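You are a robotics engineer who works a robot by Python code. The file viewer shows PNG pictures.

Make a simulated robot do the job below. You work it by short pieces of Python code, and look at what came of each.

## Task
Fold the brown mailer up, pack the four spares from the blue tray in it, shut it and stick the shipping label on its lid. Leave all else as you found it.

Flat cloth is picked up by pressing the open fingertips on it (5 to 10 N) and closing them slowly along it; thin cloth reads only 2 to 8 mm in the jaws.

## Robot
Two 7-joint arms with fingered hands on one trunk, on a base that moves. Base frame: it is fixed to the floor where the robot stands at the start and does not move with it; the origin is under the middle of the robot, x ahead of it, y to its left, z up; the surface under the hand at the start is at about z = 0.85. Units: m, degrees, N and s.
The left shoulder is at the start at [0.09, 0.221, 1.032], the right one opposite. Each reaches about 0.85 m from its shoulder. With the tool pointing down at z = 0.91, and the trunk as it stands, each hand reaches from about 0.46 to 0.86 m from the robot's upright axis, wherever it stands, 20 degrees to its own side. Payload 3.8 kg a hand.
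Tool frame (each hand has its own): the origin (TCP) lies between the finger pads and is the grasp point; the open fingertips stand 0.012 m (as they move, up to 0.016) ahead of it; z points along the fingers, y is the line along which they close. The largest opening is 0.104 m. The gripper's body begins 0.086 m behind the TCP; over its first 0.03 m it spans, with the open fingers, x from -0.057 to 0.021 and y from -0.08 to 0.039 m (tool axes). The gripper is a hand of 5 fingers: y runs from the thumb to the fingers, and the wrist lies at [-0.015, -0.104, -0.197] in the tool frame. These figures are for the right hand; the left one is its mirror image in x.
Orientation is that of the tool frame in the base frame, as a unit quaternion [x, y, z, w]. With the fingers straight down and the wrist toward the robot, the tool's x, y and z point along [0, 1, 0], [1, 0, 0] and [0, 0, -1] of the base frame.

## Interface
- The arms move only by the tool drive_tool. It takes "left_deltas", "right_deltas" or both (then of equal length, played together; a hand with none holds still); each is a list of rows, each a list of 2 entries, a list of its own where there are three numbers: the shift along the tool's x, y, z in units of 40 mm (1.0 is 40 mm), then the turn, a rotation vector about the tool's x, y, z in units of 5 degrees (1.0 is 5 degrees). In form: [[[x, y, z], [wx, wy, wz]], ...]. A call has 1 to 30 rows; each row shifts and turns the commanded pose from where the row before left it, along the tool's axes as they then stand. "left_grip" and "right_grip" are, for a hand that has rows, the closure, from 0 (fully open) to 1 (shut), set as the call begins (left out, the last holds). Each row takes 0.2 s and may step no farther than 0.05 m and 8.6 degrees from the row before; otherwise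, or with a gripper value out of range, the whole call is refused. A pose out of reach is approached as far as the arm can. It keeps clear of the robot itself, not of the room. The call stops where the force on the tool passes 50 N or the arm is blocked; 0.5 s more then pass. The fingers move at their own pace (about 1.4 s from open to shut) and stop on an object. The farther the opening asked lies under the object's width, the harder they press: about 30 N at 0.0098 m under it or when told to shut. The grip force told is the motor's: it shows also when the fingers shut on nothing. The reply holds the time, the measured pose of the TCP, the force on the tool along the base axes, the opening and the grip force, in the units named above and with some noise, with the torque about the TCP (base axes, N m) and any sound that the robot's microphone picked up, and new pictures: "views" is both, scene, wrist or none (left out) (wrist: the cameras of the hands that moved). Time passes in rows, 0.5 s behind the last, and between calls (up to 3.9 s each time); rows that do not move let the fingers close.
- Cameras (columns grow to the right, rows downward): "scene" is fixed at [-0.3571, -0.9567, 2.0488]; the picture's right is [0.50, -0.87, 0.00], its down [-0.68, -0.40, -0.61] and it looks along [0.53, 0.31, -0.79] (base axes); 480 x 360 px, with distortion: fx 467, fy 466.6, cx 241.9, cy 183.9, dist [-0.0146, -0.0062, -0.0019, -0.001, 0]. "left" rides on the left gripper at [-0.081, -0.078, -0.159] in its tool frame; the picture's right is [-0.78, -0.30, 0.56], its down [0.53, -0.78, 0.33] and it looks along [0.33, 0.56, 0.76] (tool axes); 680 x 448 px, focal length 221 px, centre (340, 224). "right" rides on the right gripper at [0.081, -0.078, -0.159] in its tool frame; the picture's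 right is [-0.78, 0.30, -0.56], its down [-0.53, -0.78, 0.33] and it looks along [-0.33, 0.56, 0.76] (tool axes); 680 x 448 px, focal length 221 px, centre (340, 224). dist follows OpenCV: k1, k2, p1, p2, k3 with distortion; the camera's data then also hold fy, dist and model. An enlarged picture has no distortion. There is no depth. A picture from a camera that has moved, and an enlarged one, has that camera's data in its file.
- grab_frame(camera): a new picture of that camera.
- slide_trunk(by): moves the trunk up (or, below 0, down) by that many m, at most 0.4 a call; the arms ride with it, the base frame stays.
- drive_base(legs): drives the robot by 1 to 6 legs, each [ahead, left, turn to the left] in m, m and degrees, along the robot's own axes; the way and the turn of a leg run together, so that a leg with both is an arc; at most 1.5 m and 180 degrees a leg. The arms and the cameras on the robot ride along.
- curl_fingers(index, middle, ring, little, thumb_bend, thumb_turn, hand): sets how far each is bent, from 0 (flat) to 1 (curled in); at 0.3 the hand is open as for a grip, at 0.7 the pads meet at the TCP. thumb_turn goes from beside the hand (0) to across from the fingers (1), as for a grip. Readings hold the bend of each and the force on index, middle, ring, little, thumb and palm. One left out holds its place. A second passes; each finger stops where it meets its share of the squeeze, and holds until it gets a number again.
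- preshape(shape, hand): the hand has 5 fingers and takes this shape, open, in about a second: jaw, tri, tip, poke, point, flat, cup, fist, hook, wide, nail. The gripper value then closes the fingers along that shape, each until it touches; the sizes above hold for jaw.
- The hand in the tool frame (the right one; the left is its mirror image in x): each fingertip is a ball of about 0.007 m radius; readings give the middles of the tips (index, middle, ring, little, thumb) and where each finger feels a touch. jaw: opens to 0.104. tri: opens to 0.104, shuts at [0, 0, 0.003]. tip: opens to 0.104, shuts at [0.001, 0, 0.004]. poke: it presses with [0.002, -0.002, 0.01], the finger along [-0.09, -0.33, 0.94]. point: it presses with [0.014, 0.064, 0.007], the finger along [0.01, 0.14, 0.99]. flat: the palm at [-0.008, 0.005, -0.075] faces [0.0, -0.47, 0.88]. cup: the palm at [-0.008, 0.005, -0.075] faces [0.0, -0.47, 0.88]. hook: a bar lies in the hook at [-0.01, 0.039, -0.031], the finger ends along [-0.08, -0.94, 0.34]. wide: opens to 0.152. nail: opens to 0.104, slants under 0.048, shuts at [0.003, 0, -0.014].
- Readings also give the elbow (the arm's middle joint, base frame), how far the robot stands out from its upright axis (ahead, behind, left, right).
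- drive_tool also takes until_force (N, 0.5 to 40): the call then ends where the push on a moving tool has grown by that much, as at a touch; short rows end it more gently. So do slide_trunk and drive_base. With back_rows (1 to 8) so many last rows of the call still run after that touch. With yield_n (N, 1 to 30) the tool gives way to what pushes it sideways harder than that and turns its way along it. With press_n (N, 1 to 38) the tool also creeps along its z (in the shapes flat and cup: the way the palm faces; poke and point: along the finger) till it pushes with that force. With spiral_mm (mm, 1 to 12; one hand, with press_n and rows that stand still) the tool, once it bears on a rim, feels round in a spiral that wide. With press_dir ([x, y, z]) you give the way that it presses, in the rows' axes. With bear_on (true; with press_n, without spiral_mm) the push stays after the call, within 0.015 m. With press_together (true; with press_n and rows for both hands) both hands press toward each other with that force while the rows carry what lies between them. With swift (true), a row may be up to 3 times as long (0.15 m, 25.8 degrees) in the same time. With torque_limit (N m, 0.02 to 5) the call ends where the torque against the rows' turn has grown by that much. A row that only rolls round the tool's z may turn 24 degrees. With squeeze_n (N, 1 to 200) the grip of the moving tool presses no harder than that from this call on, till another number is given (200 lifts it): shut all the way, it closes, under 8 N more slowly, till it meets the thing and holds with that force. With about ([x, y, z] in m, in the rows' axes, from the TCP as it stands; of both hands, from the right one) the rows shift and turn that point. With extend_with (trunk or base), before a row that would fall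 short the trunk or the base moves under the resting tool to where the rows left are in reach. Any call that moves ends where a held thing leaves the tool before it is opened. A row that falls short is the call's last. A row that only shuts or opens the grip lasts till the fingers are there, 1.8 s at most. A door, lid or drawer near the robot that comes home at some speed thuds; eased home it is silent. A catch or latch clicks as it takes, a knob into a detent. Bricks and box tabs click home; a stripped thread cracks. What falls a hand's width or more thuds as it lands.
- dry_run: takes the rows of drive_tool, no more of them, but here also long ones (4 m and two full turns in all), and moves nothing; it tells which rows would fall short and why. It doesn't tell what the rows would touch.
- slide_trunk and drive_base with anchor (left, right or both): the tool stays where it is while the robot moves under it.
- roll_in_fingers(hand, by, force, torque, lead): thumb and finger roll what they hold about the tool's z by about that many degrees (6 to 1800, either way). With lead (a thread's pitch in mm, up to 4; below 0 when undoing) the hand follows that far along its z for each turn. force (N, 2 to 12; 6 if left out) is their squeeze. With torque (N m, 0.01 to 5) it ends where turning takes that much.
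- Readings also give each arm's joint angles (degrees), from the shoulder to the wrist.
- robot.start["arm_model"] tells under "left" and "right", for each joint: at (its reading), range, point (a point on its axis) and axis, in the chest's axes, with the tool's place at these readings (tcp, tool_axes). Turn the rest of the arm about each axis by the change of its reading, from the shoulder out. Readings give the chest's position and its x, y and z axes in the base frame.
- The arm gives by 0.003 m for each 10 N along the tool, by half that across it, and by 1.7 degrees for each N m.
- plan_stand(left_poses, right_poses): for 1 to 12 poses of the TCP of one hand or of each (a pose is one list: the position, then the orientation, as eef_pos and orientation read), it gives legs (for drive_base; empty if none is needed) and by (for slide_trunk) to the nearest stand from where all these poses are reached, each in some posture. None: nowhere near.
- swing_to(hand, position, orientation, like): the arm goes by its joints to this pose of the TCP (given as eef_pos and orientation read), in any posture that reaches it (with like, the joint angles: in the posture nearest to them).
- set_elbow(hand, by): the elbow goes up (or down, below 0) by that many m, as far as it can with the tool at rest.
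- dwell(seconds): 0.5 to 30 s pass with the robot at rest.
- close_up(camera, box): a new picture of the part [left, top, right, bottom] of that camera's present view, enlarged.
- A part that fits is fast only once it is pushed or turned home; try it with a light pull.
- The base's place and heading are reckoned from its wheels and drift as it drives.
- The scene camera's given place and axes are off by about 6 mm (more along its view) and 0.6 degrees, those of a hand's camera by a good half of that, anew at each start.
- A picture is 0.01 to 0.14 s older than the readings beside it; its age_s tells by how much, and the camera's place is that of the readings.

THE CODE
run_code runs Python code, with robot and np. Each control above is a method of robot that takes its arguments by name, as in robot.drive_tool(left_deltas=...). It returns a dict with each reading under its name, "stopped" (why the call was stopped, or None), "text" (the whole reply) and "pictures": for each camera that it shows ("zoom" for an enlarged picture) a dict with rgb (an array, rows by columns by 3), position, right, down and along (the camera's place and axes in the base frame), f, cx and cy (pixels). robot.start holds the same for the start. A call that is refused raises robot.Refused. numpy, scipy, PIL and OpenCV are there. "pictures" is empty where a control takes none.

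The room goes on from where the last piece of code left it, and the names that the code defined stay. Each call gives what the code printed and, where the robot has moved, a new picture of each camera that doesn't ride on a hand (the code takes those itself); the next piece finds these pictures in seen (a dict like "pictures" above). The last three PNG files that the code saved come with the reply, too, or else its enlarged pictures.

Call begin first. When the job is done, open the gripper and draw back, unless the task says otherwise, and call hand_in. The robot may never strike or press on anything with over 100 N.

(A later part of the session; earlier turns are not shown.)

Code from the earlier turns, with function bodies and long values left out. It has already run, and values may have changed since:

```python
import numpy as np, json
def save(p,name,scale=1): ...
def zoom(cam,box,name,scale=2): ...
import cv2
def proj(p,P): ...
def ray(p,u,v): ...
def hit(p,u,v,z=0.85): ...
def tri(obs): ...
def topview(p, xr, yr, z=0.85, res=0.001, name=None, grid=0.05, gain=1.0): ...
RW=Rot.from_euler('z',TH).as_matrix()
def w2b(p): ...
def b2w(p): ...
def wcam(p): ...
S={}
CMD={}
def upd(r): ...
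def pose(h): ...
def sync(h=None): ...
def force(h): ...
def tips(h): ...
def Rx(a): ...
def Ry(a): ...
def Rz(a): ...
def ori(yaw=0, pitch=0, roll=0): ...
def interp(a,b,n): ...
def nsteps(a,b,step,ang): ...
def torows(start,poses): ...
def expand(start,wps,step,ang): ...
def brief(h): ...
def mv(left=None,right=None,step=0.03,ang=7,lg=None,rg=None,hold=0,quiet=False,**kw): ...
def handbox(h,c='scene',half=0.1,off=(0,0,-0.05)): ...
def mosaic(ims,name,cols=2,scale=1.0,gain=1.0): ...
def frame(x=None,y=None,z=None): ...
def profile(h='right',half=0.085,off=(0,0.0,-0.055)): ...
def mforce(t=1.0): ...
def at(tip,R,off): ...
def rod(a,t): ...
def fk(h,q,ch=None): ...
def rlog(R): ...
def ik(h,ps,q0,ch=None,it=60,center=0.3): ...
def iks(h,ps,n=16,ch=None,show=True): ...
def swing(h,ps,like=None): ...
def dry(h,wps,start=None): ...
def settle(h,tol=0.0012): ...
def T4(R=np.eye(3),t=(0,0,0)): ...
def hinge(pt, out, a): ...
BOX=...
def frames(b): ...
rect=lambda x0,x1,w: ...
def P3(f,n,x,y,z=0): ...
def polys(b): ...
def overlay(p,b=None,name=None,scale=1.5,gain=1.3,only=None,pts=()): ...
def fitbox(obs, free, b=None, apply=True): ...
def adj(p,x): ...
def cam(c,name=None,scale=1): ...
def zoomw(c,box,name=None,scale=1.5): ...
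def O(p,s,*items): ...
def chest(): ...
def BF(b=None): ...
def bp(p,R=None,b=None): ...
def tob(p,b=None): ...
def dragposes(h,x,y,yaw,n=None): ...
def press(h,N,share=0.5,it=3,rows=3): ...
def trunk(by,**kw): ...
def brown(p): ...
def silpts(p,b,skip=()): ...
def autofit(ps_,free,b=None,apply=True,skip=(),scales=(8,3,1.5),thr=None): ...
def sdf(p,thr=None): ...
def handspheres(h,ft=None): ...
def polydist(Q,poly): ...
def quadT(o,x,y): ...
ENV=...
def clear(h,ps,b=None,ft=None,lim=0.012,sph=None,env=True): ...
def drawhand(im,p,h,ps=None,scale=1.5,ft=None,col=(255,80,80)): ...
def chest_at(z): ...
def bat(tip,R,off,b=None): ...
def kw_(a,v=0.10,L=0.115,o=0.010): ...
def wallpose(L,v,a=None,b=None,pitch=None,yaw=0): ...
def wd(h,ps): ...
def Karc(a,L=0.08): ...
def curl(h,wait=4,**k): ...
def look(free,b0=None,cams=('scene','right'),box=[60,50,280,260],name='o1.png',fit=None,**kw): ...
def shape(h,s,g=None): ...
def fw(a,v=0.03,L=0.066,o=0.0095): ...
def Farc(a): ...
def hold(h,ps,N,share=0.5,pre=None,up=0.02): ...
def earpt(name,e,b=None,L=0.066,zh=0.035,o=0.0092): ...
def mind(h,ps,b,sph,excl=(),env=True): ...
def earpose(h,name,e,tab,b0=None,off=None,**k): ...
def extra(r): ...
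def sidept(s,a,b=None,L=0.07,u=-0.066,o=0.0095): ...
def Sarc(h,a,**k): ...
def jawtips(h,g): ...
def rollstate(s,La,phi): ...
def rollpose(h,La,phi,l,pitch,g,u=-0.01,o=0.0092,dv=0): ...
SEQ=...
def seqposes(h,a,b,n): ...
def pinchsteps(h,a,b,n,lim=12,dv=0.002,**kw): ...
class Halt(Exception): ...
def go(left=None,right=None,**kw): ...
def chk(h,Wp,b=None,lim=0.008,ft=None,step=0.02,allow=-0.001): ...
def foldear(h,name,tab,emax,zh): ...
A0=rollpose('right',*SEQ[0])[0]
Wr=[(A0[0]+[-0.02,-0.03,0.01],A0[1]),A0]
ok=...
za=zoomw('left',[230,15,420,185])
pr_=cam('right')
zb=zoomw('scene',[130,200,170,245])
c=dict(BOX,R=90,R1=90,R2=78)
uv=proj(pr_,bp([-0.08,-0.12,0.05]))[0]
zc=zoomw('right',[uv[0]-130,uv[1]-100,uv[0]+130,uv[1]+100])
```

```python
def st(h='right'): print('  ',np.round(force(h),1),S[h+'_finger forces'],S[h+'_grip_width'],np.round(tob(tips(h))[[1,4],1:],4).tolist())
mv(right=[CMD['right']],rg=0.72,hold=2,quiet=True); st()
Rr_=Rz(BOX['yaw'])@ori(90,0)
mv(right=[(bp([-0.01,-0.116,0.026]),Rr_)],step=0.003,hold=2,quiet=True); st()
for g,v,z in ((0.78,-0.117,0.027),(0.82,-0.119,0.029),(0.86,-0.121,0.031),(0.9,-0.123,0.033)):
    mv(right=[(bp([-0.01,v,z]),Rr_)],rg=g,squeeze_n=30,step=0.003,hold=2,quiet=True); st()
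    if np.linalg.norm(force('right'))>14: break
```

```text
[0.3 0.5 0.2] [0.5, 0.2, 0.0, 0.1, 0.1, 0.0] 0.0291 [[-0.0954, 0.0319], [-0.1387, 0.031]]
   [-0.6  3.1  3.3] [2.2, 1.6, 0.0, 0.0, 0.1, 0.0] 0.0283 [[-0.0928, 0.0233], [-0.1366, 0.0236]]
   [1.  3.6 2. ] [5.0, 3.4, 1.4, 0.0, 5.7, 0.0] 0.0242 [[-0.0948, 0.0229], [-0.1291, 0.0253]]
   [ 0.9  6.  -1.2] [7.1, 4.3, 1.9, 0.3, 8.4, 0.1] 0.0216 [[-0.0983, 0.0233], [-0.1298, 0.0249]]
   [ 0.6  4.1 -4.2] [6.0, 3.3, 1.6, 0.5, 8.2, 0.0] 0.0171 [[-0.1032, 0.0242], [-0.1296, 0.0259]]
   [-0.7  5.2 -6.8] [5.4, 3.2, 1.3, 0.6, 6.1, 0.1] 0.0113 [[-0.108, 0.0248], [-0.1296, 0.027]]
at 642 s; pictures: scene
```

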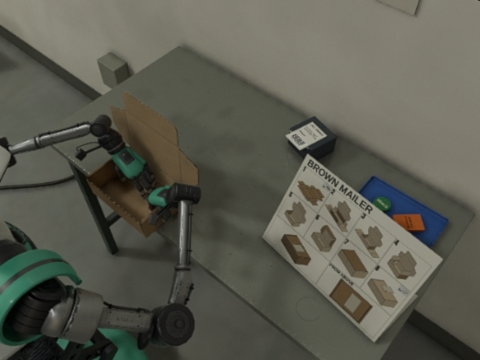

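```python
mv(right=[(bp([-0.01,-0.121,0.029]),Rr_)],rg=1,squeeze_n=30,step=0.003,hold=4,quiet=True); st()
mv(right=[(bp([-0.01,-0.121,0.026]),Rr_)],step=0.002,hold=2,quiet=True); st()
for g in (0.88,0.8,0.7,0.55):
    r=mv(right=[CMD['right']],rg=g,hold=2,quiet=True); st()
sync('right'); p,R=CMD['right']; go(right=[(p+[0,0,0.10],R)],step=0.015,squeeze_n=200)
za=zoomw('left',[230,15,420,185]); zb=zoomw('scene',[115,175,195,245])
mosaic([np.clip(za['rgb']*1.6,0,255).astype(np.uint8),cv2.resize(np.clip(zb['rgb']*2.0,0,255).astype(np.uint8),None,fx=1.25,fy=1.25)],'o1.png')
```

```text
[-3.5 -1.8  0.3] [12.6, 6.0, 2.9, 0.7, 25.1, 0.0] 0.0091 [[-0.1115, 0.0256], [-0.1289, 0.028]]
   [-2.2 -1.4  4.7] [13.2, 6.6, 2.9, 0.8, 25.7, 0.1] 0.0091 [[-0.1115, 0.0254], [-0.1288, 0.0275]]
   >> heard: click, click
   [0.2 0.2 0.9] [0.5, 0.4, 0.0, 0.0, 1.1, 0.1] 0.0134 [[-0.1094, 0.0257], [-0.1328, 0.026]]
   [-0.2  0.1 -0.5] [0.1, 0.0, 0.1, 0.1, 0.0, 0.0] 0.0205 [[-0.1045, 0.0247], [-0.1398, 0.0259]]
   [0.3 0.5 0. ] [0.0, 0.0, 0.0, 0.1, 0.0, 0.0] 0.0303 [[-0.0983, 0.0243], [-0.1461, 0.0248]]
   [-0.4 -0.8 -0.7] [0.0, 0.0, 0.1, 0.0, 0.0, 0.1] 0.0442 [[-0.092, 0.0241], [-0.1525, 0.0255]]
R p [-0.0793 -0.1009  0.1273] err [-1.  -0.3 -1.1] 0.3deg F [-0.1 -0.9  0.8] w 0.0445 gf 0.1 ff [0.0, 0.1, 0.1, 0.0, 0.1, 0.0] q [59, 39, -38, 104, 91, -90, -40]
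at 652 s; pictures: scene, o1.png
```

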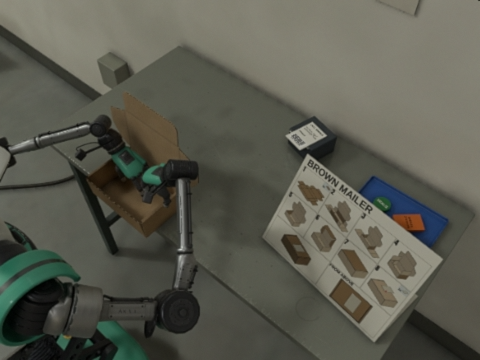

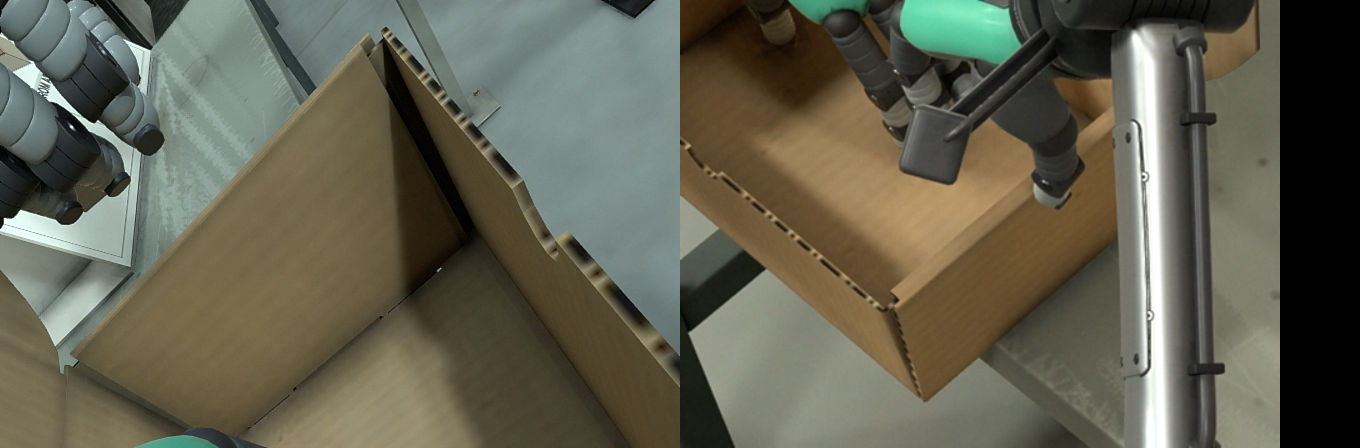

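```python
def mforce(t=1.0):
    r=upd(robot.dwell(seconds=t)); extra(r); o={}
    for h in ('left','right'):
        o[h]=np.round(np.asarray(r.get(h+'_mean force',r[h+'_force']))@RW,2)
    return o
def zoomat(c,P,half,gain=1.5,mark=None):
    pc=cam(c); uv=proj(pc,P)[0]; s=half/((np.asarray(P)-pc['position'])@pc['along'])*pc['f']; H,Wd=pc['rgb'].shape[:2]
    s=min(s,H/2-1); sx=min(s*Wd/H,Wd/2-1); u=np.clip(uv[0],sx,Wd-sx); v=np.clip(uv[1],s,H-s)
    z=zoomw(c,[u-sx,v-s,u+sx,v+s]); z['view']=cv2.resize(np.clip(z['rgb']*float(gain),0,255).astype(np.uint8),None,fx=448/z['rgb'].shape[0],fy=448/z['rgb'].shape[0]); return z
za=zoomat('left',bp([-0.044,-0.116,0.003]),0.03,2.0); zb=zoomat('left',bp([0.04,-0.116,0.003]),0.03,2.0)
mosaic([za['view'],zb['view']],'o1.png')
```

```text
at 652 s; pictures: o1.png
```

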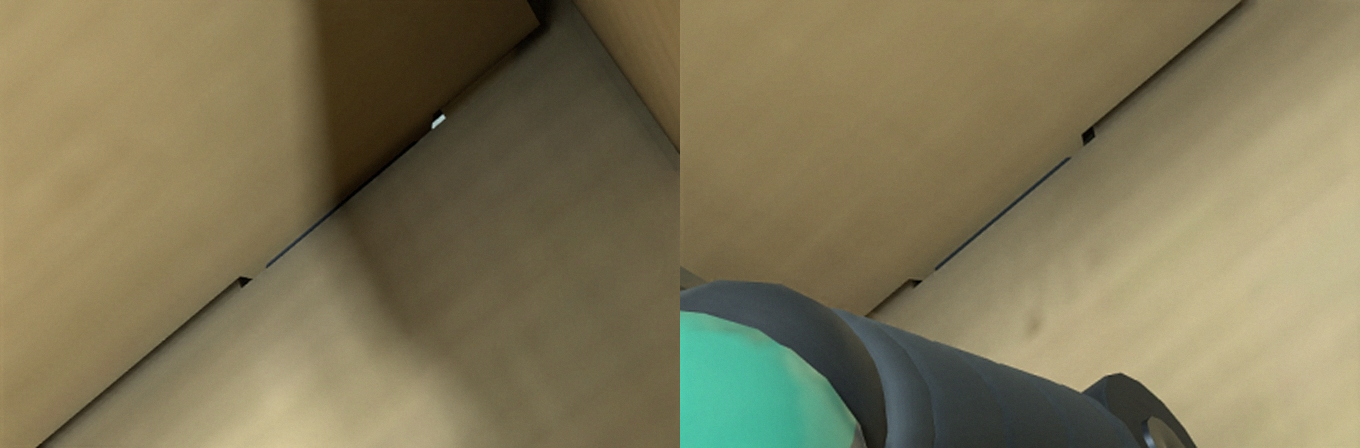

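```python
Wr=[bp([-0.03,-0.27,0.15],ori(60,0))]
assert chk('right',Wr); go(right=Wr)
sync('left'); p,R=CMD['left']
Wl=[(p+[0,0,0.12],R),bp([-0.025,0.10,0.14],ori(-10,0,35))]
assert chk('left',Wl[1:],lim=0.0,allow=-1) or True
go(left=Wl[:1],step=0.02); assert chk('left',Wl[1:]); go(left=Wl[1:])
za=zoomat('left',bp([-0.044,0.12,0.003]),0.035,2.3); zb=zoomat('left',bp([0.044,0.12,0.003]),0.035,2.3)
p0=zoomw('scene',[60,80,230,260]); autofit([p0],['x','y','yaw','K'])
mosaic([za['view'],zb['view'],overlay(cam('left'),scale=1),overlay(p0,scale=1.25)],'o1.png')
```

```text
right wrist dist 0.381..0.421
right 3 every row is in reach
R p [-0.097  -0.2491  0.1511] err [-0.8 -0.   1.1] 0.3deg F [ 0.2 -0.5  1.2] w 0.0445 gf 0.1 ff [0.1, 0.0, 0.1, 0.0, 0.0, 0.1] q [41, 70, -19, 116, 98, -78, -25]
left wrist dist 0.325..0.436
left 6 every row is in reach
STOPPED stopped in row 3 (left hand): the held thing left the tool; the commanded pose is now the measured one
L p [-0.0545  0.0584  0.132 ] err [-1.  -0.5 -1.6] 0.2deg F [-0.4  0.5 -0.5] w 0.0817 gf 0.0 ff [0.0, 0.0, 0.1, 0.0, 0.0, 0.0] q [64, 33, -42, 99, 86, -88, -35]
left wrist dist 0.324..0.427
left 6 every row is in reach
L p [-0.0928  0.1191  0.1387] err [ 0.1 -1.9 -1.3] 0.5deg F [ 0.2 -0.3 -0.4] w 0.0817 gf 0.1 ff [0.0, 0.1, 0.0, 0.0, 0.0, 0.1] q [91, 36, -84, 127, 40, -114, 56]
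{'x': -0.0671, 'y': 0.021, 'yaw': -0.1, 'K': 86.1} inl 0.83 301
at 660 s; pictures: scene, o1.png
```

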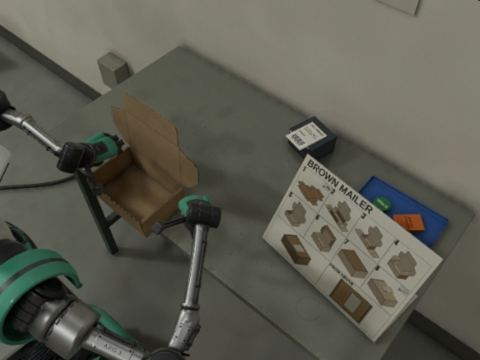

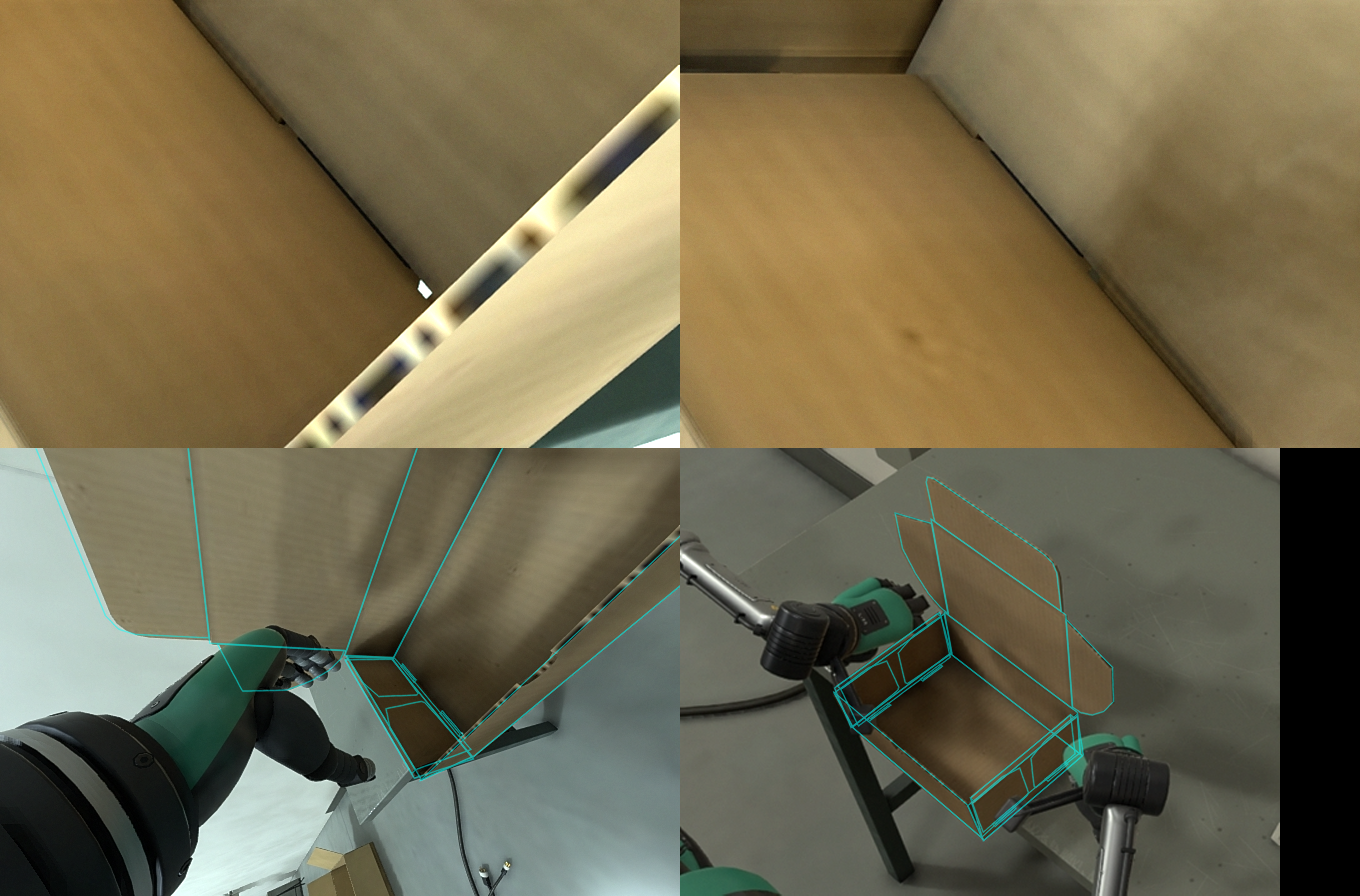

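```python
Wl=[bp([-0.03,0.25,0.17],ori(-50,5))]
assert chk('left',Wl); go(left=Wl)
trunk(0.2)
Wr=[(np.array([-0.02,-0.25,0.47]),ori(20,10)),(np.array([0.16,-0.30,0.50]),ori(-15,25))]
assert chk('right',Wr,lim=0.05); go(right=Wr)
pt=cam('right','r.png',1.3)
za=zoomat('right',np.array([0.4,-0.63,0.02]),0.15,1.2); save({'rgb':za['view']},'z1.png',1.4)
```

```text
left wrist dist 0.287..0.366
left 4 every row is in reach
L p [-0.0958  0.2708  0.1695] err [ 0.7 -0.2 -0.5] 0.2deg F [-0.9  0.  -1.2] w 0.0817 gf 0.1 ff [0.0, 0.1, 0.0, 0.1, 0.0, 0.1] q [84, 89, -68, 119, 110, -58, -23]
chest [-0.5668 -0.0014  0.5139]
right wrist dist 0.410..0.527
right 6 every row is in reach
R p [ 0.1601 -0.2981  0.5008] err [0.1 1.9 0.8] 0.1deg F [-0.  -0.4  1.1] w 0.0445 gf 0.1 ff [0.0, 0.0, 0.0, 0.1, 0.0, 0.0] q [73, 33, -38, 75, 23, -74, 34]
at 670 s; pictures: scene, r.png, z1.png
```

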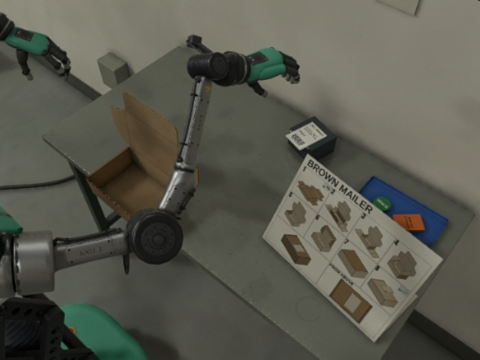

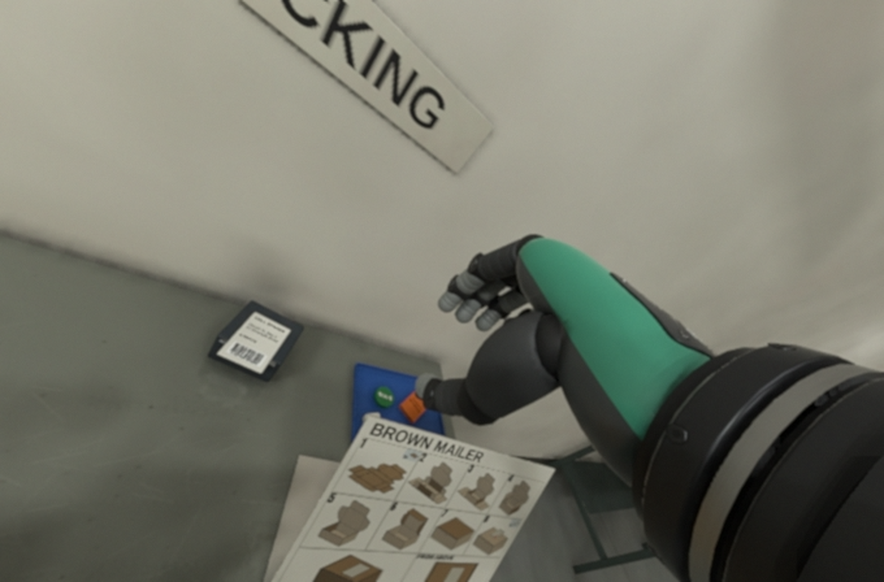

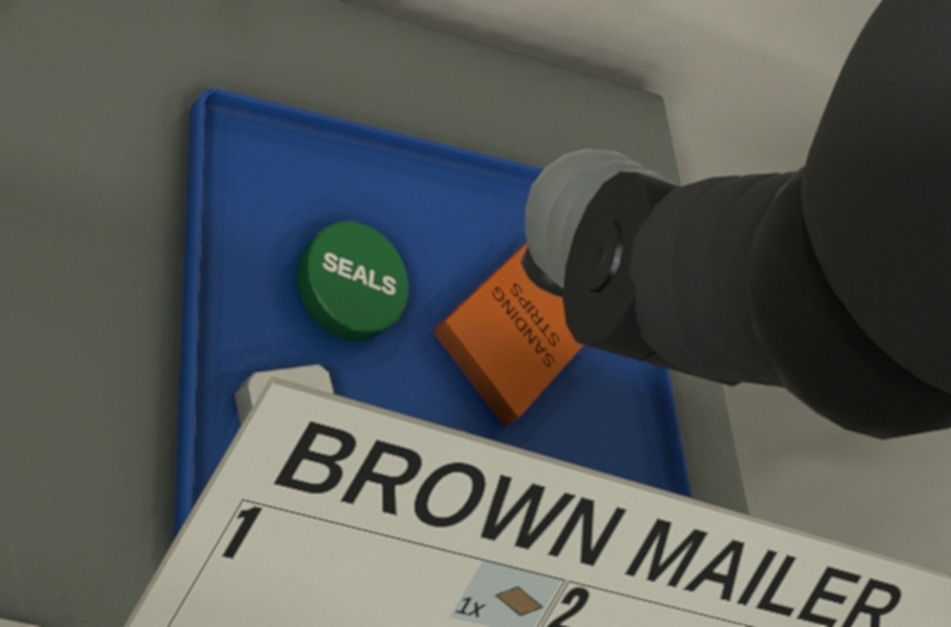

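```python
Wr=[(np.array([-0.12,-0.55,0.52]),ori(-40,15))]
assert chk('right',Wr,lim=0.05); go(right=Wr)
pa=cam('right')
Wr=[(np.array([-0.3,-0.7,0.50]),ori(-95,25))]
assert chk('right',Wr,lim=0.05); go(right=Wr)
pb=cam('right')
mosaic([pa['rgb'],pb['rgb']],'o1.png',gain=1.3)
ia=topview(pa,(-1.2,0.8),(-2.2,0.2),z=-0.85,res=0.004,grid=0.2,gain=1.5); ib=topview(pb,(-1.2,0.8),(-2.2,0.2),z=-0.85,res=0.004,grid=0.2,gain=1.5)
mosaic([ia,ib],'o2.png')
```

```text
right wrist dist 0.408..0.517
right 5 every row is in reach
R p [-0.1194 -0.5486  0.5197] err [ 0.6  1.4 -0.3] 0.2deg F [-0.2 -0.   0.4] w 0.0445 gf 0.1 ff [0.1, 0.1, 0.0, 0.1, 0.0, 0.0] q [44, 107, -24, 110, 68, -73, 53]
right wrist dist 0.381..0.401
right 4 every row is in reach
R p [-0.3    -0.7014  0.5012] err [-0.  -1.4  1.2] 0.2deg F [-0.4  0.1 -0.1] w 0.0445 gf 0.0 ff [0.0, 0.1, 0.1, 0.0, 0.0, 0.1] q [47, 126, -45, 112, 53, -89, 93]
at 676 s; pictures: scene, o1.png, o2.png
```

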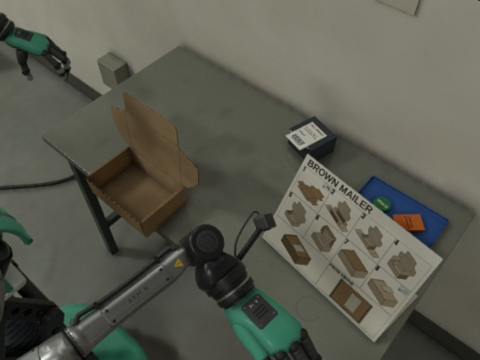

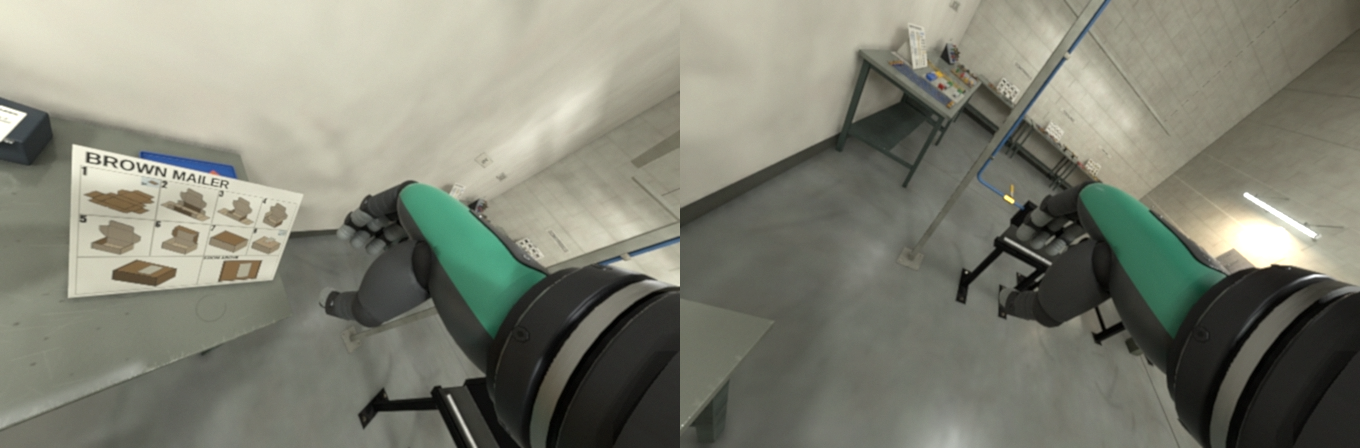

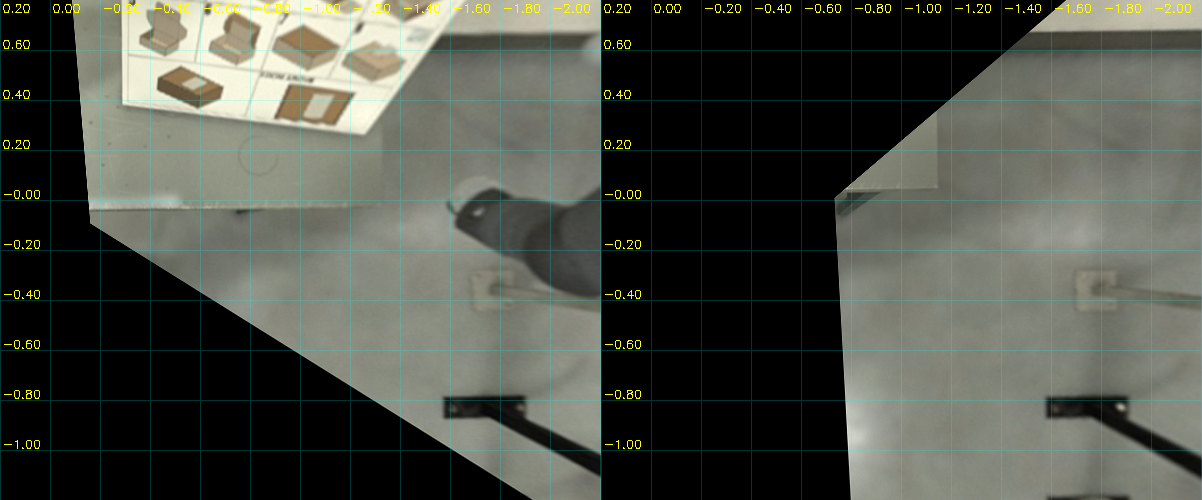

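```python
Wr=[(np.array([-0.12,-0.5,0.50]),ori(-30,15)),(np.array([-0.1,-0.25,0.40]),ori(45,5))]
assert chk('right',Wr,lim=0.05); go(right=Wr)
trunk(-0.13)
GL=bp([-0.005,0.126,0.035],ori(-90,0)); GR=bp([-0.005,-0.1205,0.035],ori(90,0))
up=np.array([0,0,0.09])
mv(left=[CMD['left']],right=[CMD['right']],lg=0.55,rg=0.55,hold=1,quiet=True)
Wl=[(GL[0]+up,GL[1]),GL]; Wr=[(GR[0]+up,GR[1]),GR]
assert chk('left',Wl)&chk('right',Wr)
D=np.array([0.095,-0.05,0]); assert dry('left',Wl+[(GL[0]+D,GL[1])])&dry('right',Wr+[(GR[0]+D,GR[1])])
go(left=Wl[:1],right=Wr[:1]); r=mv(left=Wl[1:],right=Wr[1:],step=0.015,until_force=5); assert not r['stopped']
mv(left=[GL],lg=1,squeeze_n=25,hold=4,quiet=True); st('left')
mv(left=[(GL[0]-[0,0,0.003],GL[1])],step=0.002,hold=2,quiet=True); st('left')
for g in (0.88,0.8): mv(left=[GL],lg=g,hold=2,quiet=True); st('left')
mv(left=[GL],right=[GR],lg=1,rg=1,squeeze_n=8,hold=4,quiet=True); st('left'); st('right')
```

```text
right wrist dist 0.353..0.386
right 11 every row is in reach
R p [-0.101  -0.2505  0.3999] err [-1.  -0.5 -0.1] 0.5deg F [ 0.3  0.6 -0.5] w 0.0445 gf 0.1 ff [0.0, 0.0, 0.0, 0.0, 0.0, 0.0] q [52, 77, -36, 116, 98, -67, -10]
chest [-0.5505 -0.001   0.3845]
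left wrist dist 0.390..0.479
left 5 every row is in reach
right wrist dist 0.367..0.477
right 6 every row is in reach
left 7 every row is in reach
right 8 every row is in reach
L p [-0.0713  0.1478  0.1247] err [ 0.5  0.9 -0.3] 0.3deg F [-0.1  0.6 -0.5] w 0.0467 gf 0.1 ff [0.0, 0.0, 0.0, 0.0, 0.1, 0.1] q [49, 44, -40, 96, 90, -85, -53]
R p [-0.073  -0.0975  0.1253] err [-0.6  2.   0.3] 0.2deg F [-0.   0.2  0.7] w 0.0445 gf 0.0 ff [0.0, 0.0, 0.0, 0.0, 0.1, 0.1] q [51, 38, -43, 97, 86, -83, -47]
L p [-0.0714  0.1458  0.0347] err [ 0.3 -1.2 -0.3] 0.3deg F [-0.3 -0.2  0.2] w 0.0467 gf 0.0 ff [0.0, 0.0, 0.0, 0.1, 0.1, 0.0] q [42, 41, -43, 90, 86, -77, -62]
R p [-0.0716 -0.0972  0.0328] err [ 0.8  2.4 -2.2] 0.1deg F [-0.2  0.4  1.1] w 0.0445 gf 0.0 ff [0.1, 0.1, 0.1, 0.0, 0.0, 0.0] q [44, 37, -46, 91, 82, -75, -55]
   [0.2 0.2 0.4] [14.4, 7.0, 2.8, 0.0, 24.0, 0.0] 0.0034 [[0.1171, 0.0301], [0.1347, 0.0319]]
   [-2.   1.5  4.4] [14.2, 7.0, 2.9, 0.0, 25.8, 0.0] 0.0032 [[0.1164, 0.03], [0.1346, 0.0313]]
   [ 0.3  0.1 -0.4] [0.0, 0.1, 0.0, 0.1, 0.0, 0.1] 0.0136 [[0.1143, 0.0299], [0.1397, 0.0308]]
   [-0.6 -0.8 -0.2] [0.1, 0.0, 0.0, 0.1, 0.0, 0.0] 0.0214 [[0.1076, 0.0311], [0.1429, 0.0311]]
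   [-0.5 -1.5 -0.5] [4.0, 3.0, 2.7, 0.2, 7.7, 0.1] 0.0029 [[0.1173, 0.0298], [0.1358, 0.031]]
   [-0.1  2.3 -0.9] [4.8, 1.8, 2.6, 1.2, 7.8, 0.0] 0.0043 [[-0.1093, 0.0301], [-0.131, 0.0312]]
at 701 s; pictures: scene
```

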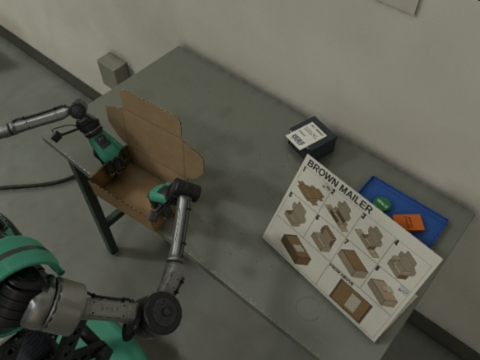

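```python
P_=look(['x','y','yaw','K','lid'],dict(yaw=4),cams=('scene','left'),box=[60,70,240,260],fit=[0])
```

```text
{'x': -0.0526, 'y': 0.0229, 'yaw': 7.1, 'K': 85.9, 'lid': 0.1} inl 0.76 304
at 701 s; pictures: o1.png
```

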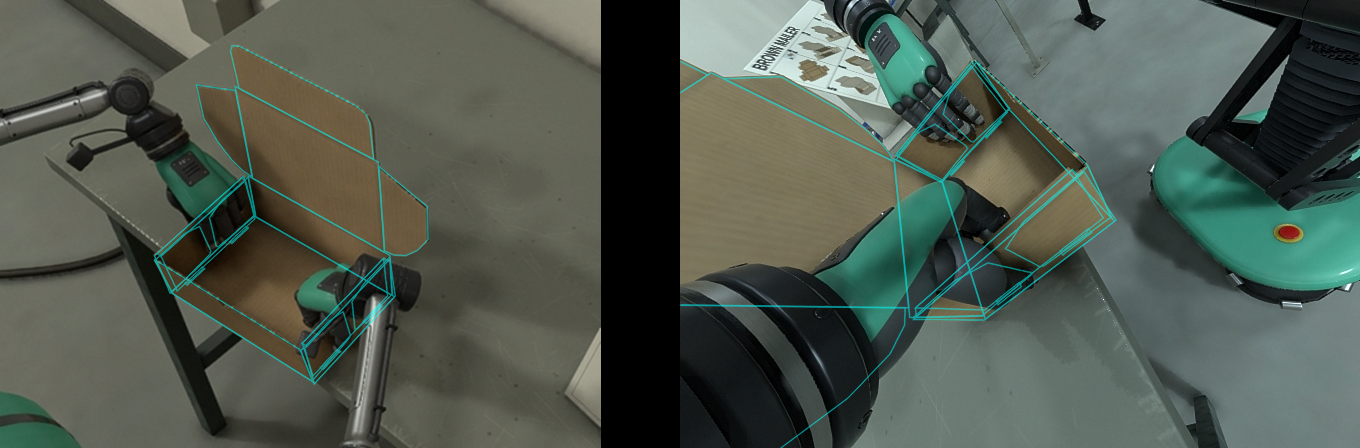

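```python
Wl=dragposes('left',0.035,-0.03,0.0); Wr=dragposes('right',0.035,-0.03,0.0)
assert dry('left',Wl[-1:])&dry('right',Wr[-1:])
mv(left=Wl,right=Wr)
mv(left=[CMD['left']],right=[CMD['right']],lg=0.55,rg=0.55,squeeze_n=200,hold=3,quiet=True)
BOX.update(x=0.035,y=-0.03,yaw=0)
go(left=[(CMD['left'][0]+[0,0,0.09],CMD['left'][1]),(np.array([-0.08,0.22,0.2]),ori(-40,5))],right=[(CMD['right'][0]+[0,0,0.09],CMD['right'][1]),(np.array([-0.08,-0.22,0.2]),ori(40,5))],step=0.02)
P_=look(['x','y','yaw','K','lid'],cams=('scene','left'),box=[80,60,260,250],fit=[0])
```

```text
left 2 every row is in reach
right 2 every row is in reach
L p [0.0342 0.0948 0.0366] err [ 2.8 -0.7  1.6] 0.4deg F [-0.2 -3.3 -1.2] w 0.0030 gf 8.0 ff [4.2, 3.1, 2.7, 0.5, 7.3, 0.0] q [62, 16, -47, 47, 83, -84, -81]
R p [ 0.0003 -0.1461  0.0352] err [0.1 2.9 0.2] 0.5deg F [-0.1  2.1 -0.3] w 0.0053 gf 7.4 ff [5.1, 1.9, 2.5, 1.1, 7.6, 0.0] q [50, 33, -44, 73, 83, -76, -62]
L p [-0.0804  0.2198  0.2   ] err [-0.4 -0.2  0. ] 0.3deg F [-0.4  0.2  0.2] w 0.0455 gf 0.1 ff [0.1, 0.0, 0.1, 0.1, 0.0, 0.0] q [35, 68, -23, 122, 79, -65, 0]
R p [-0.0818 -0.2198  0.2009] err [-1.8  0.2  0.9] 0.7deg F [ 0.3 -0.3 -0.1] w 0.0443 gf 0.0 ff [0.0, 0.0, 0.1, 0.1, 0.0, 0.0] q [36, 69, -24, 121, 80, -65, 0]
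{'x': 0.0368, 'y': -0.0295, 'yaw': -0.3, 'K': 86.5, 'lid': -0.6} inl 0.85 303
at 710 s; pictures: scene, o1.png
```

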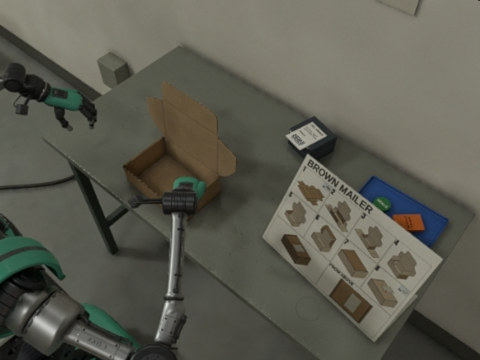

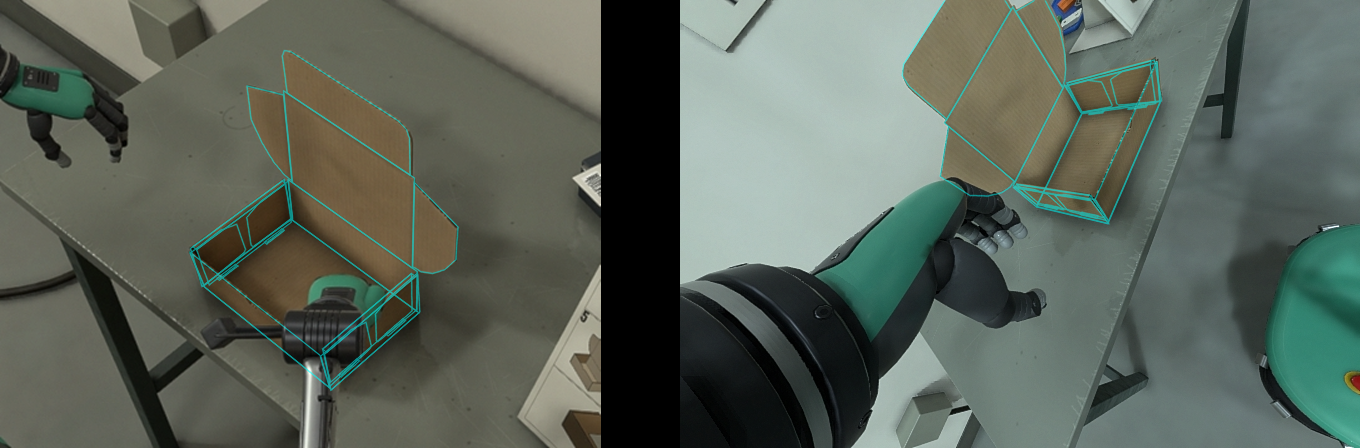

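```python
SCN={k:np.array(cam('scene')[k]) for k in ('position','right','down','along')}
def cam(c,name=None,scale=1):
    p=wcam(robot.grab_frame(camera=c)['pictures'][c])
    if c=='scene': p.update(SCN)
    if name: save(p,name,scale)
    return p
def zoomw(c,box,name=None,scale=1.5):
    p=wcam(robot.close_up(camera=c,box=[int(round(b)) for b in box])['pictures']['zoom'])
    if c=='scene': p.update(SCN)
    if name: save(p,name,scale)
    return p
def base():
    x,y,hd=S['robot x, y, heading']; p=b2w([x,y,0.85]); return np.array([p[0],p[1],hd-np.degrees(np.arctan2(RW[1,0],RW[0,0]))])
def rp(p,R):
    b=base(); M=Rz(b[2]); return (np.array([b[0],b[1],0])+M@np.asarray(p,float),M@R)
def elbow(h):
    b=base(); return (b2w(S[h+'_elbow'])-[b[0],b[1],0])@Rz(b[2])
print(base())
trunk(0.12)
TR=dict(left=([0.50,0.15,0.39],ori(-8,35)),right=([0.50,-0.15,0.39],ori(8,35)))
Wl=[rp(*TR['left'])]; Wr=[rp(*TR['right'])]
assert chk('left',Wl)&chk('right',Wr)
go(left=Wl,right=Wr); print(elbow('left'),elbow('right'),S['stands out'])
for h in ('left','right'):
    r=upd(robot.set_elbow(hand=h,by=-0.2)); extra(r); print(h,elbow(h),S[h+'_joint angles'])
sync(); print(S['stands out'])
```

```text
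[-0.5398 -0.0015  0.    ]
chest [-0.5665 -0.0017  0.5037]
left wrist dist 0.295..0.357
left 3 every row is in reach
right wrist dist 0.294..0.354
right 3 every row is in reach
L p [-0.0398  0.1486  0.3927] err [0.  0.1 2.7] 0.2deg F [ 0.   0.  -0.4] w 0.0455 gf 0.0 ff [0.0, 0.0, 0.0, 0.0, 0.0, 0.0] q [29, 47, -27, 135, 15, -70, 46]
R p [-0.0395 -0.1522  0.3894] err [ 0.3 -0.7 -0.6] 0.5deg F [-0.6  0.1  0.3] w 0.0443 gf 0.1 ff [0.1, 0.0, 0.1, 0.0, 0.0, 0.0] q [29, 48, -28, 135, 16, -70, 46]
[0.1334 0.4301 0.3345] [ 0.1382 -0.4289  0.3382] [0.541, 0.357, 0.502, 0.507]
   >> left hand out of reach, approached as far as the arm can: row 1
left [0.1114 0.2206 0.2299] [14.0, 0.4, -5.9, 135.2, 3.2, -76.9, 0.3]
   >> right hand out of reach, approached as far as the arm can: row 1
right [ 0.115  -0.2454  0.2344] [14.5, 5.3, -7.1, 135.0, 4.5, -76.7, 4.5]
[0.541, 0.357, 0.354, 0.358]
at 718 s; pictures: scene
```

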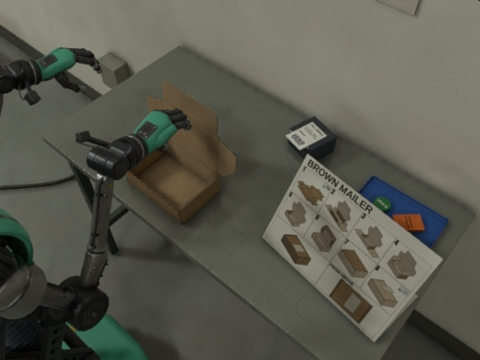

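```python
def drive(*wps):
    b=base(); legs=[]
    for u,v,hd in wps:
        d=Rz(b[2]).T@[u-b[0],v-b[1],0]
        if np.linalg.norm(d)>0.003: legs.append([float(d[0]),float(d[1]),0.0])
        dh=(hd-b[2]+180)%360-180
        if abs(dh)>0.3: legs.append([0.0,0.0,float(dh)])
        b=np.array([u,v,hd])
    for i in range(0,len(legs),6):
        r=upd(robot.drive_base(legs=legs[i:i+6])); extra(r); sync()
        if r['stopped']: print(base()); raise Halt(r['stopped'])
    print('base',base())
drive((-0.54,-0.95,0))
pa=cam('right'); pb=cam('left')
mosaic([pb['rgb'],pa['rgb']],'o1.png',gain=1.2)
```

```text
base [-0.5147 -0.9711  2.    ]
at 724 s; pictures: scene, o1.png
```

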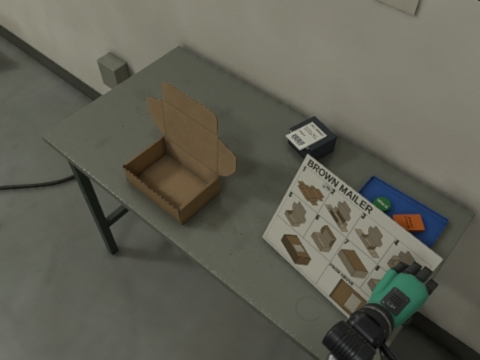

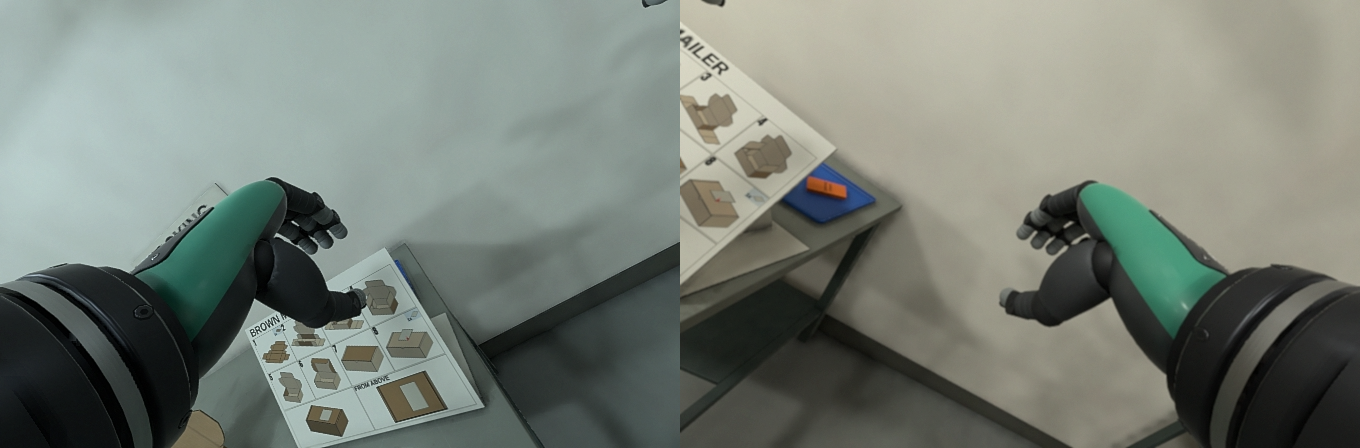

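```python
ps0=cam('scene')
d_=ray(ps0,444,260); t_=(0.305-ps0['position'][2])/d_[2]; ctr=ps0['position']+t_*d_; d_=ray(ps0,307.5,153.5); ctl=ps0['position']+(0.305-ps0['position'][2])/d_[2]*d_; print(ctl,ctr)
LM=[np.array([(-0.113,0.485,0),(0.572,0.49,0),(0.588,-0.8105,0),(-0.097,-0.818,0),(-0.113,0.485,0)]),
    np.array([(0.081,-0.366,0),(0.028,-0.789,0),ctr,ctl,(0.081,-0.366,0)]),np.array([ctl,(0.271,-0.39,0),(0.218,-0.813,0),ctr]),
    np.array([(0.4873,-0.4926,0.015),(0.497,-0.7607,0.015)])]
def lmov(p,scale=1,gain=1.3):
    im=overlay(p,scale=scale,gain=gain)
    for L_ in LM:
        Q=np.vstack([np.linspace(L_[i],L_[i+1],30) for i in range(len(L_)-1)]); ok=(Q-p['position'])@p['along']>0.03; uv=(proj(p,Q)+0.5)*scale-0.5
        for i in range(len(Q)-1):
            if ok[i] and ok[i+1] and np.abs(uv[i:i+2]).max()<3000: cv2.line(im,tuple(uv[i].round().astype(int).tolist()),tuple(uv[i+1].round().astype(int).tolist()),(255,255,0),1,cv2.LINE_AA)
    return im
i1=lmov(pa)
drive((-0.25,-1.24,40))
pa=cam('right'); pb=cam('left')
mosaic([i1,lmov(ps0,1.24),lmov(pb),lmov(pa)],'o1.png')
```

```text
[ 0.1998 -0.4004  0.305 ] [ 0.1481 -0.807   0.305 ]
base [-0.241  -1.2424 40.4   ]
at 728 s; pictures: scene, o1.png
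```

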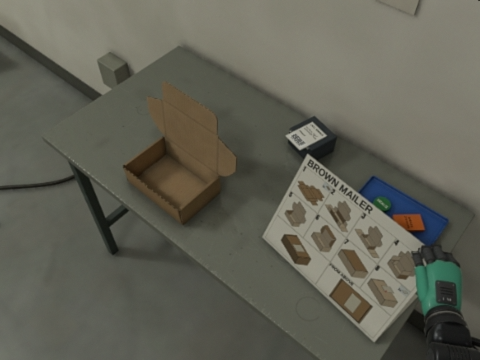

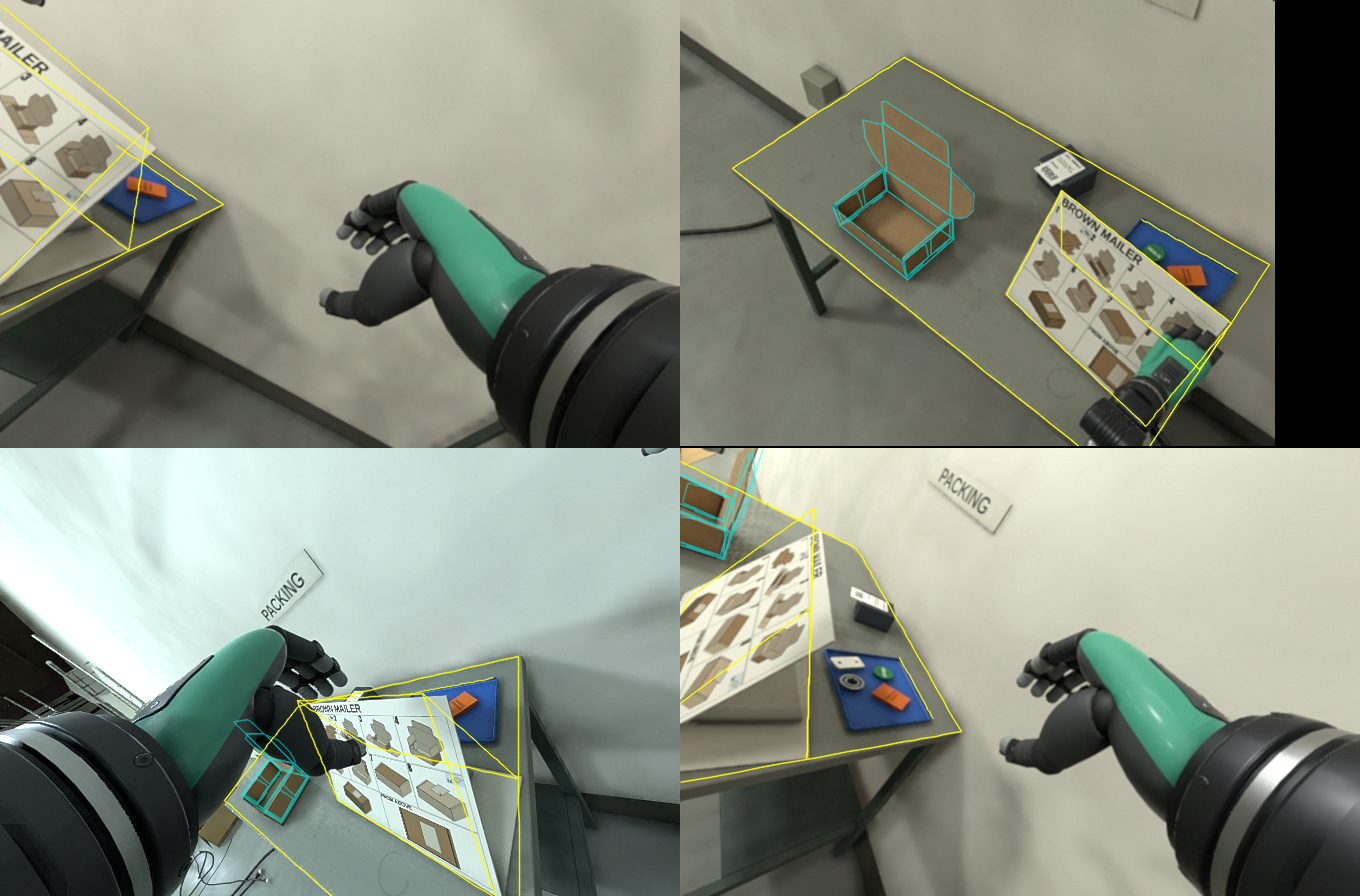

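```python
ctr,e=tri([(pa,153,195),(ps0,444,260),(pb,446,248)]); print(ctr,e)
ctl,e=tri([(pa,141,84),(ps0,307.5,153.5)]); print(ctl,e)
LM[1]=np.array([(0.081,-0.366,0),(0.028,-0.789,0),ctr,ctl,(0.081,-0.366,0)]); LM[2]=np.array([(0.081,-0.366,0),(0.271,-0.39,0),(0.218,-0.813,0),(0.028,-0.789,0)])
ENV['cardF']=quadT((0.081,-0.366,0),(0.028,-0.789,0),ctl); ENV['cardB']=quadT((0.081,-0.366,0),(0.028,-0.789,0),(0.271,-0.39,0))
drive((0.06,-1.2,72))
pa=cam('right'); pb=cam('left')
mosaic([lmov(pb),lmov(pa)],'o1.png')
```

```text
[ 0.1813 -0.809   0.2616] [0.0007 0.0017 0.0023]
[ 0.2298 -0.3824  0.2608] [0.0038 0.0038]
base [ 0.0676 -1.2043 71.8   ]
at 732 s; pictures: scene, o1.png
```

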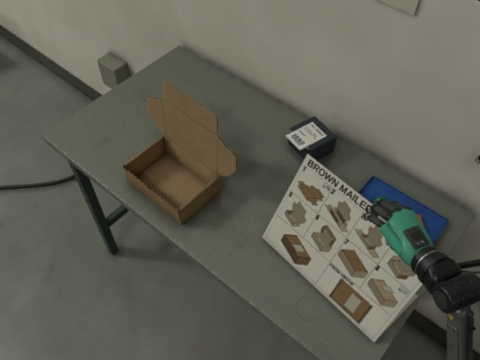

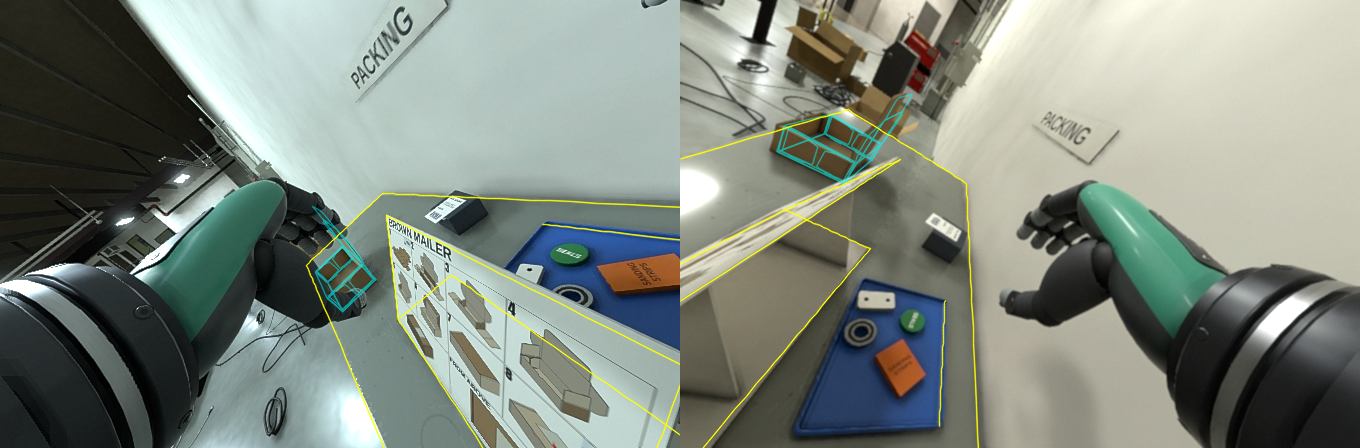

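```python
def goe(h,Wp,umax=0.50,step=0.025,chunk=3,**kw):
    E=expand(CMD[h],Wp,step,6)
    for i in range(0,len(E),chunk):
        r=mv(**{h:E[i:i+chunk]},step=step*1.01,ang=6.1,quiet=True,**kw)
        if r['stopped']: raise Halt(r['stopped'])
        el=b2w(S[h+'_elbow'])
        if el[0]>umax:
            upd(robot.set_elbow(hand=h,by=-0.08)); sync(h); el2=b2w(S[h+'_elbow']); print('elbow',el,'->',el2)
            if el2[0]>umax+0.015: raise Halt('elbow')
    settle(h); brief(h); print('   elbow',b2w(S[h+'_elbow']))
Wr=[(np.array([0.42,-0.70,0.30]),ori(85,15)),(np.array([0.44,-0.68,0.17]),ori(88,0))]
assert chk('right',Wr,lim=0.04); goe('right',Wr)
v1=cam('right'); z1=zoomat('right',np.array([0.39,-0.61,0.01]),0.11,1.2)
Wr=[(np.array([0.43,-0.58,0.19]),ori(88,5))]
assert chk('right',Wr,lim=0.04); goe('right',Wr)
v2=cam('right'); z2=zoomat('right',np.array([0.39,-0.61,0.01]),0.11,1.2)
mosaic([z1['view'],z2['view']],'o1.png')
mosaic([topview(z,(0.28,0.52),(-0.78,-0.48),z=0.02,res=0.0005,grid=0.02,gain=1.2) for z in (z1,z2)],'o2.png')
```

```text
right wrist dist 0.314..0.527
right 4 every row is in reach
R p [ 0.4392 -0.6794  0.1731] err [-0.8  0.6  3.1] 0.4deg F [-0.2  0.7  0.4] w 0.0443 gf 0.0 ff [0.1, 0.0, 0.1, 0.0, 0.0, 0.0] q [36, 13, -13, 77, 23, -72, -6]
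   elbow [ 0.3959 -1.103   0.2908]
right wrist dist 0.537..0.597
right 2 every row is in reach
R p [ 0.4301 -0.581   0.1886] err [ 0.1 -1.  -1.4] 0.3deg F [ 0.3  0.5 -1.6] w 0.0443 gf 0.1 ff [0.1, 0.0, 0.0, 0.0, 0.1, 0.0] q [56, 7, -22, 45, 27, -55, -7]
   elbow [ 0.3831 -1.0312  0.3618]
at 740 s; pictures: scene, o1.png, o2.png
```

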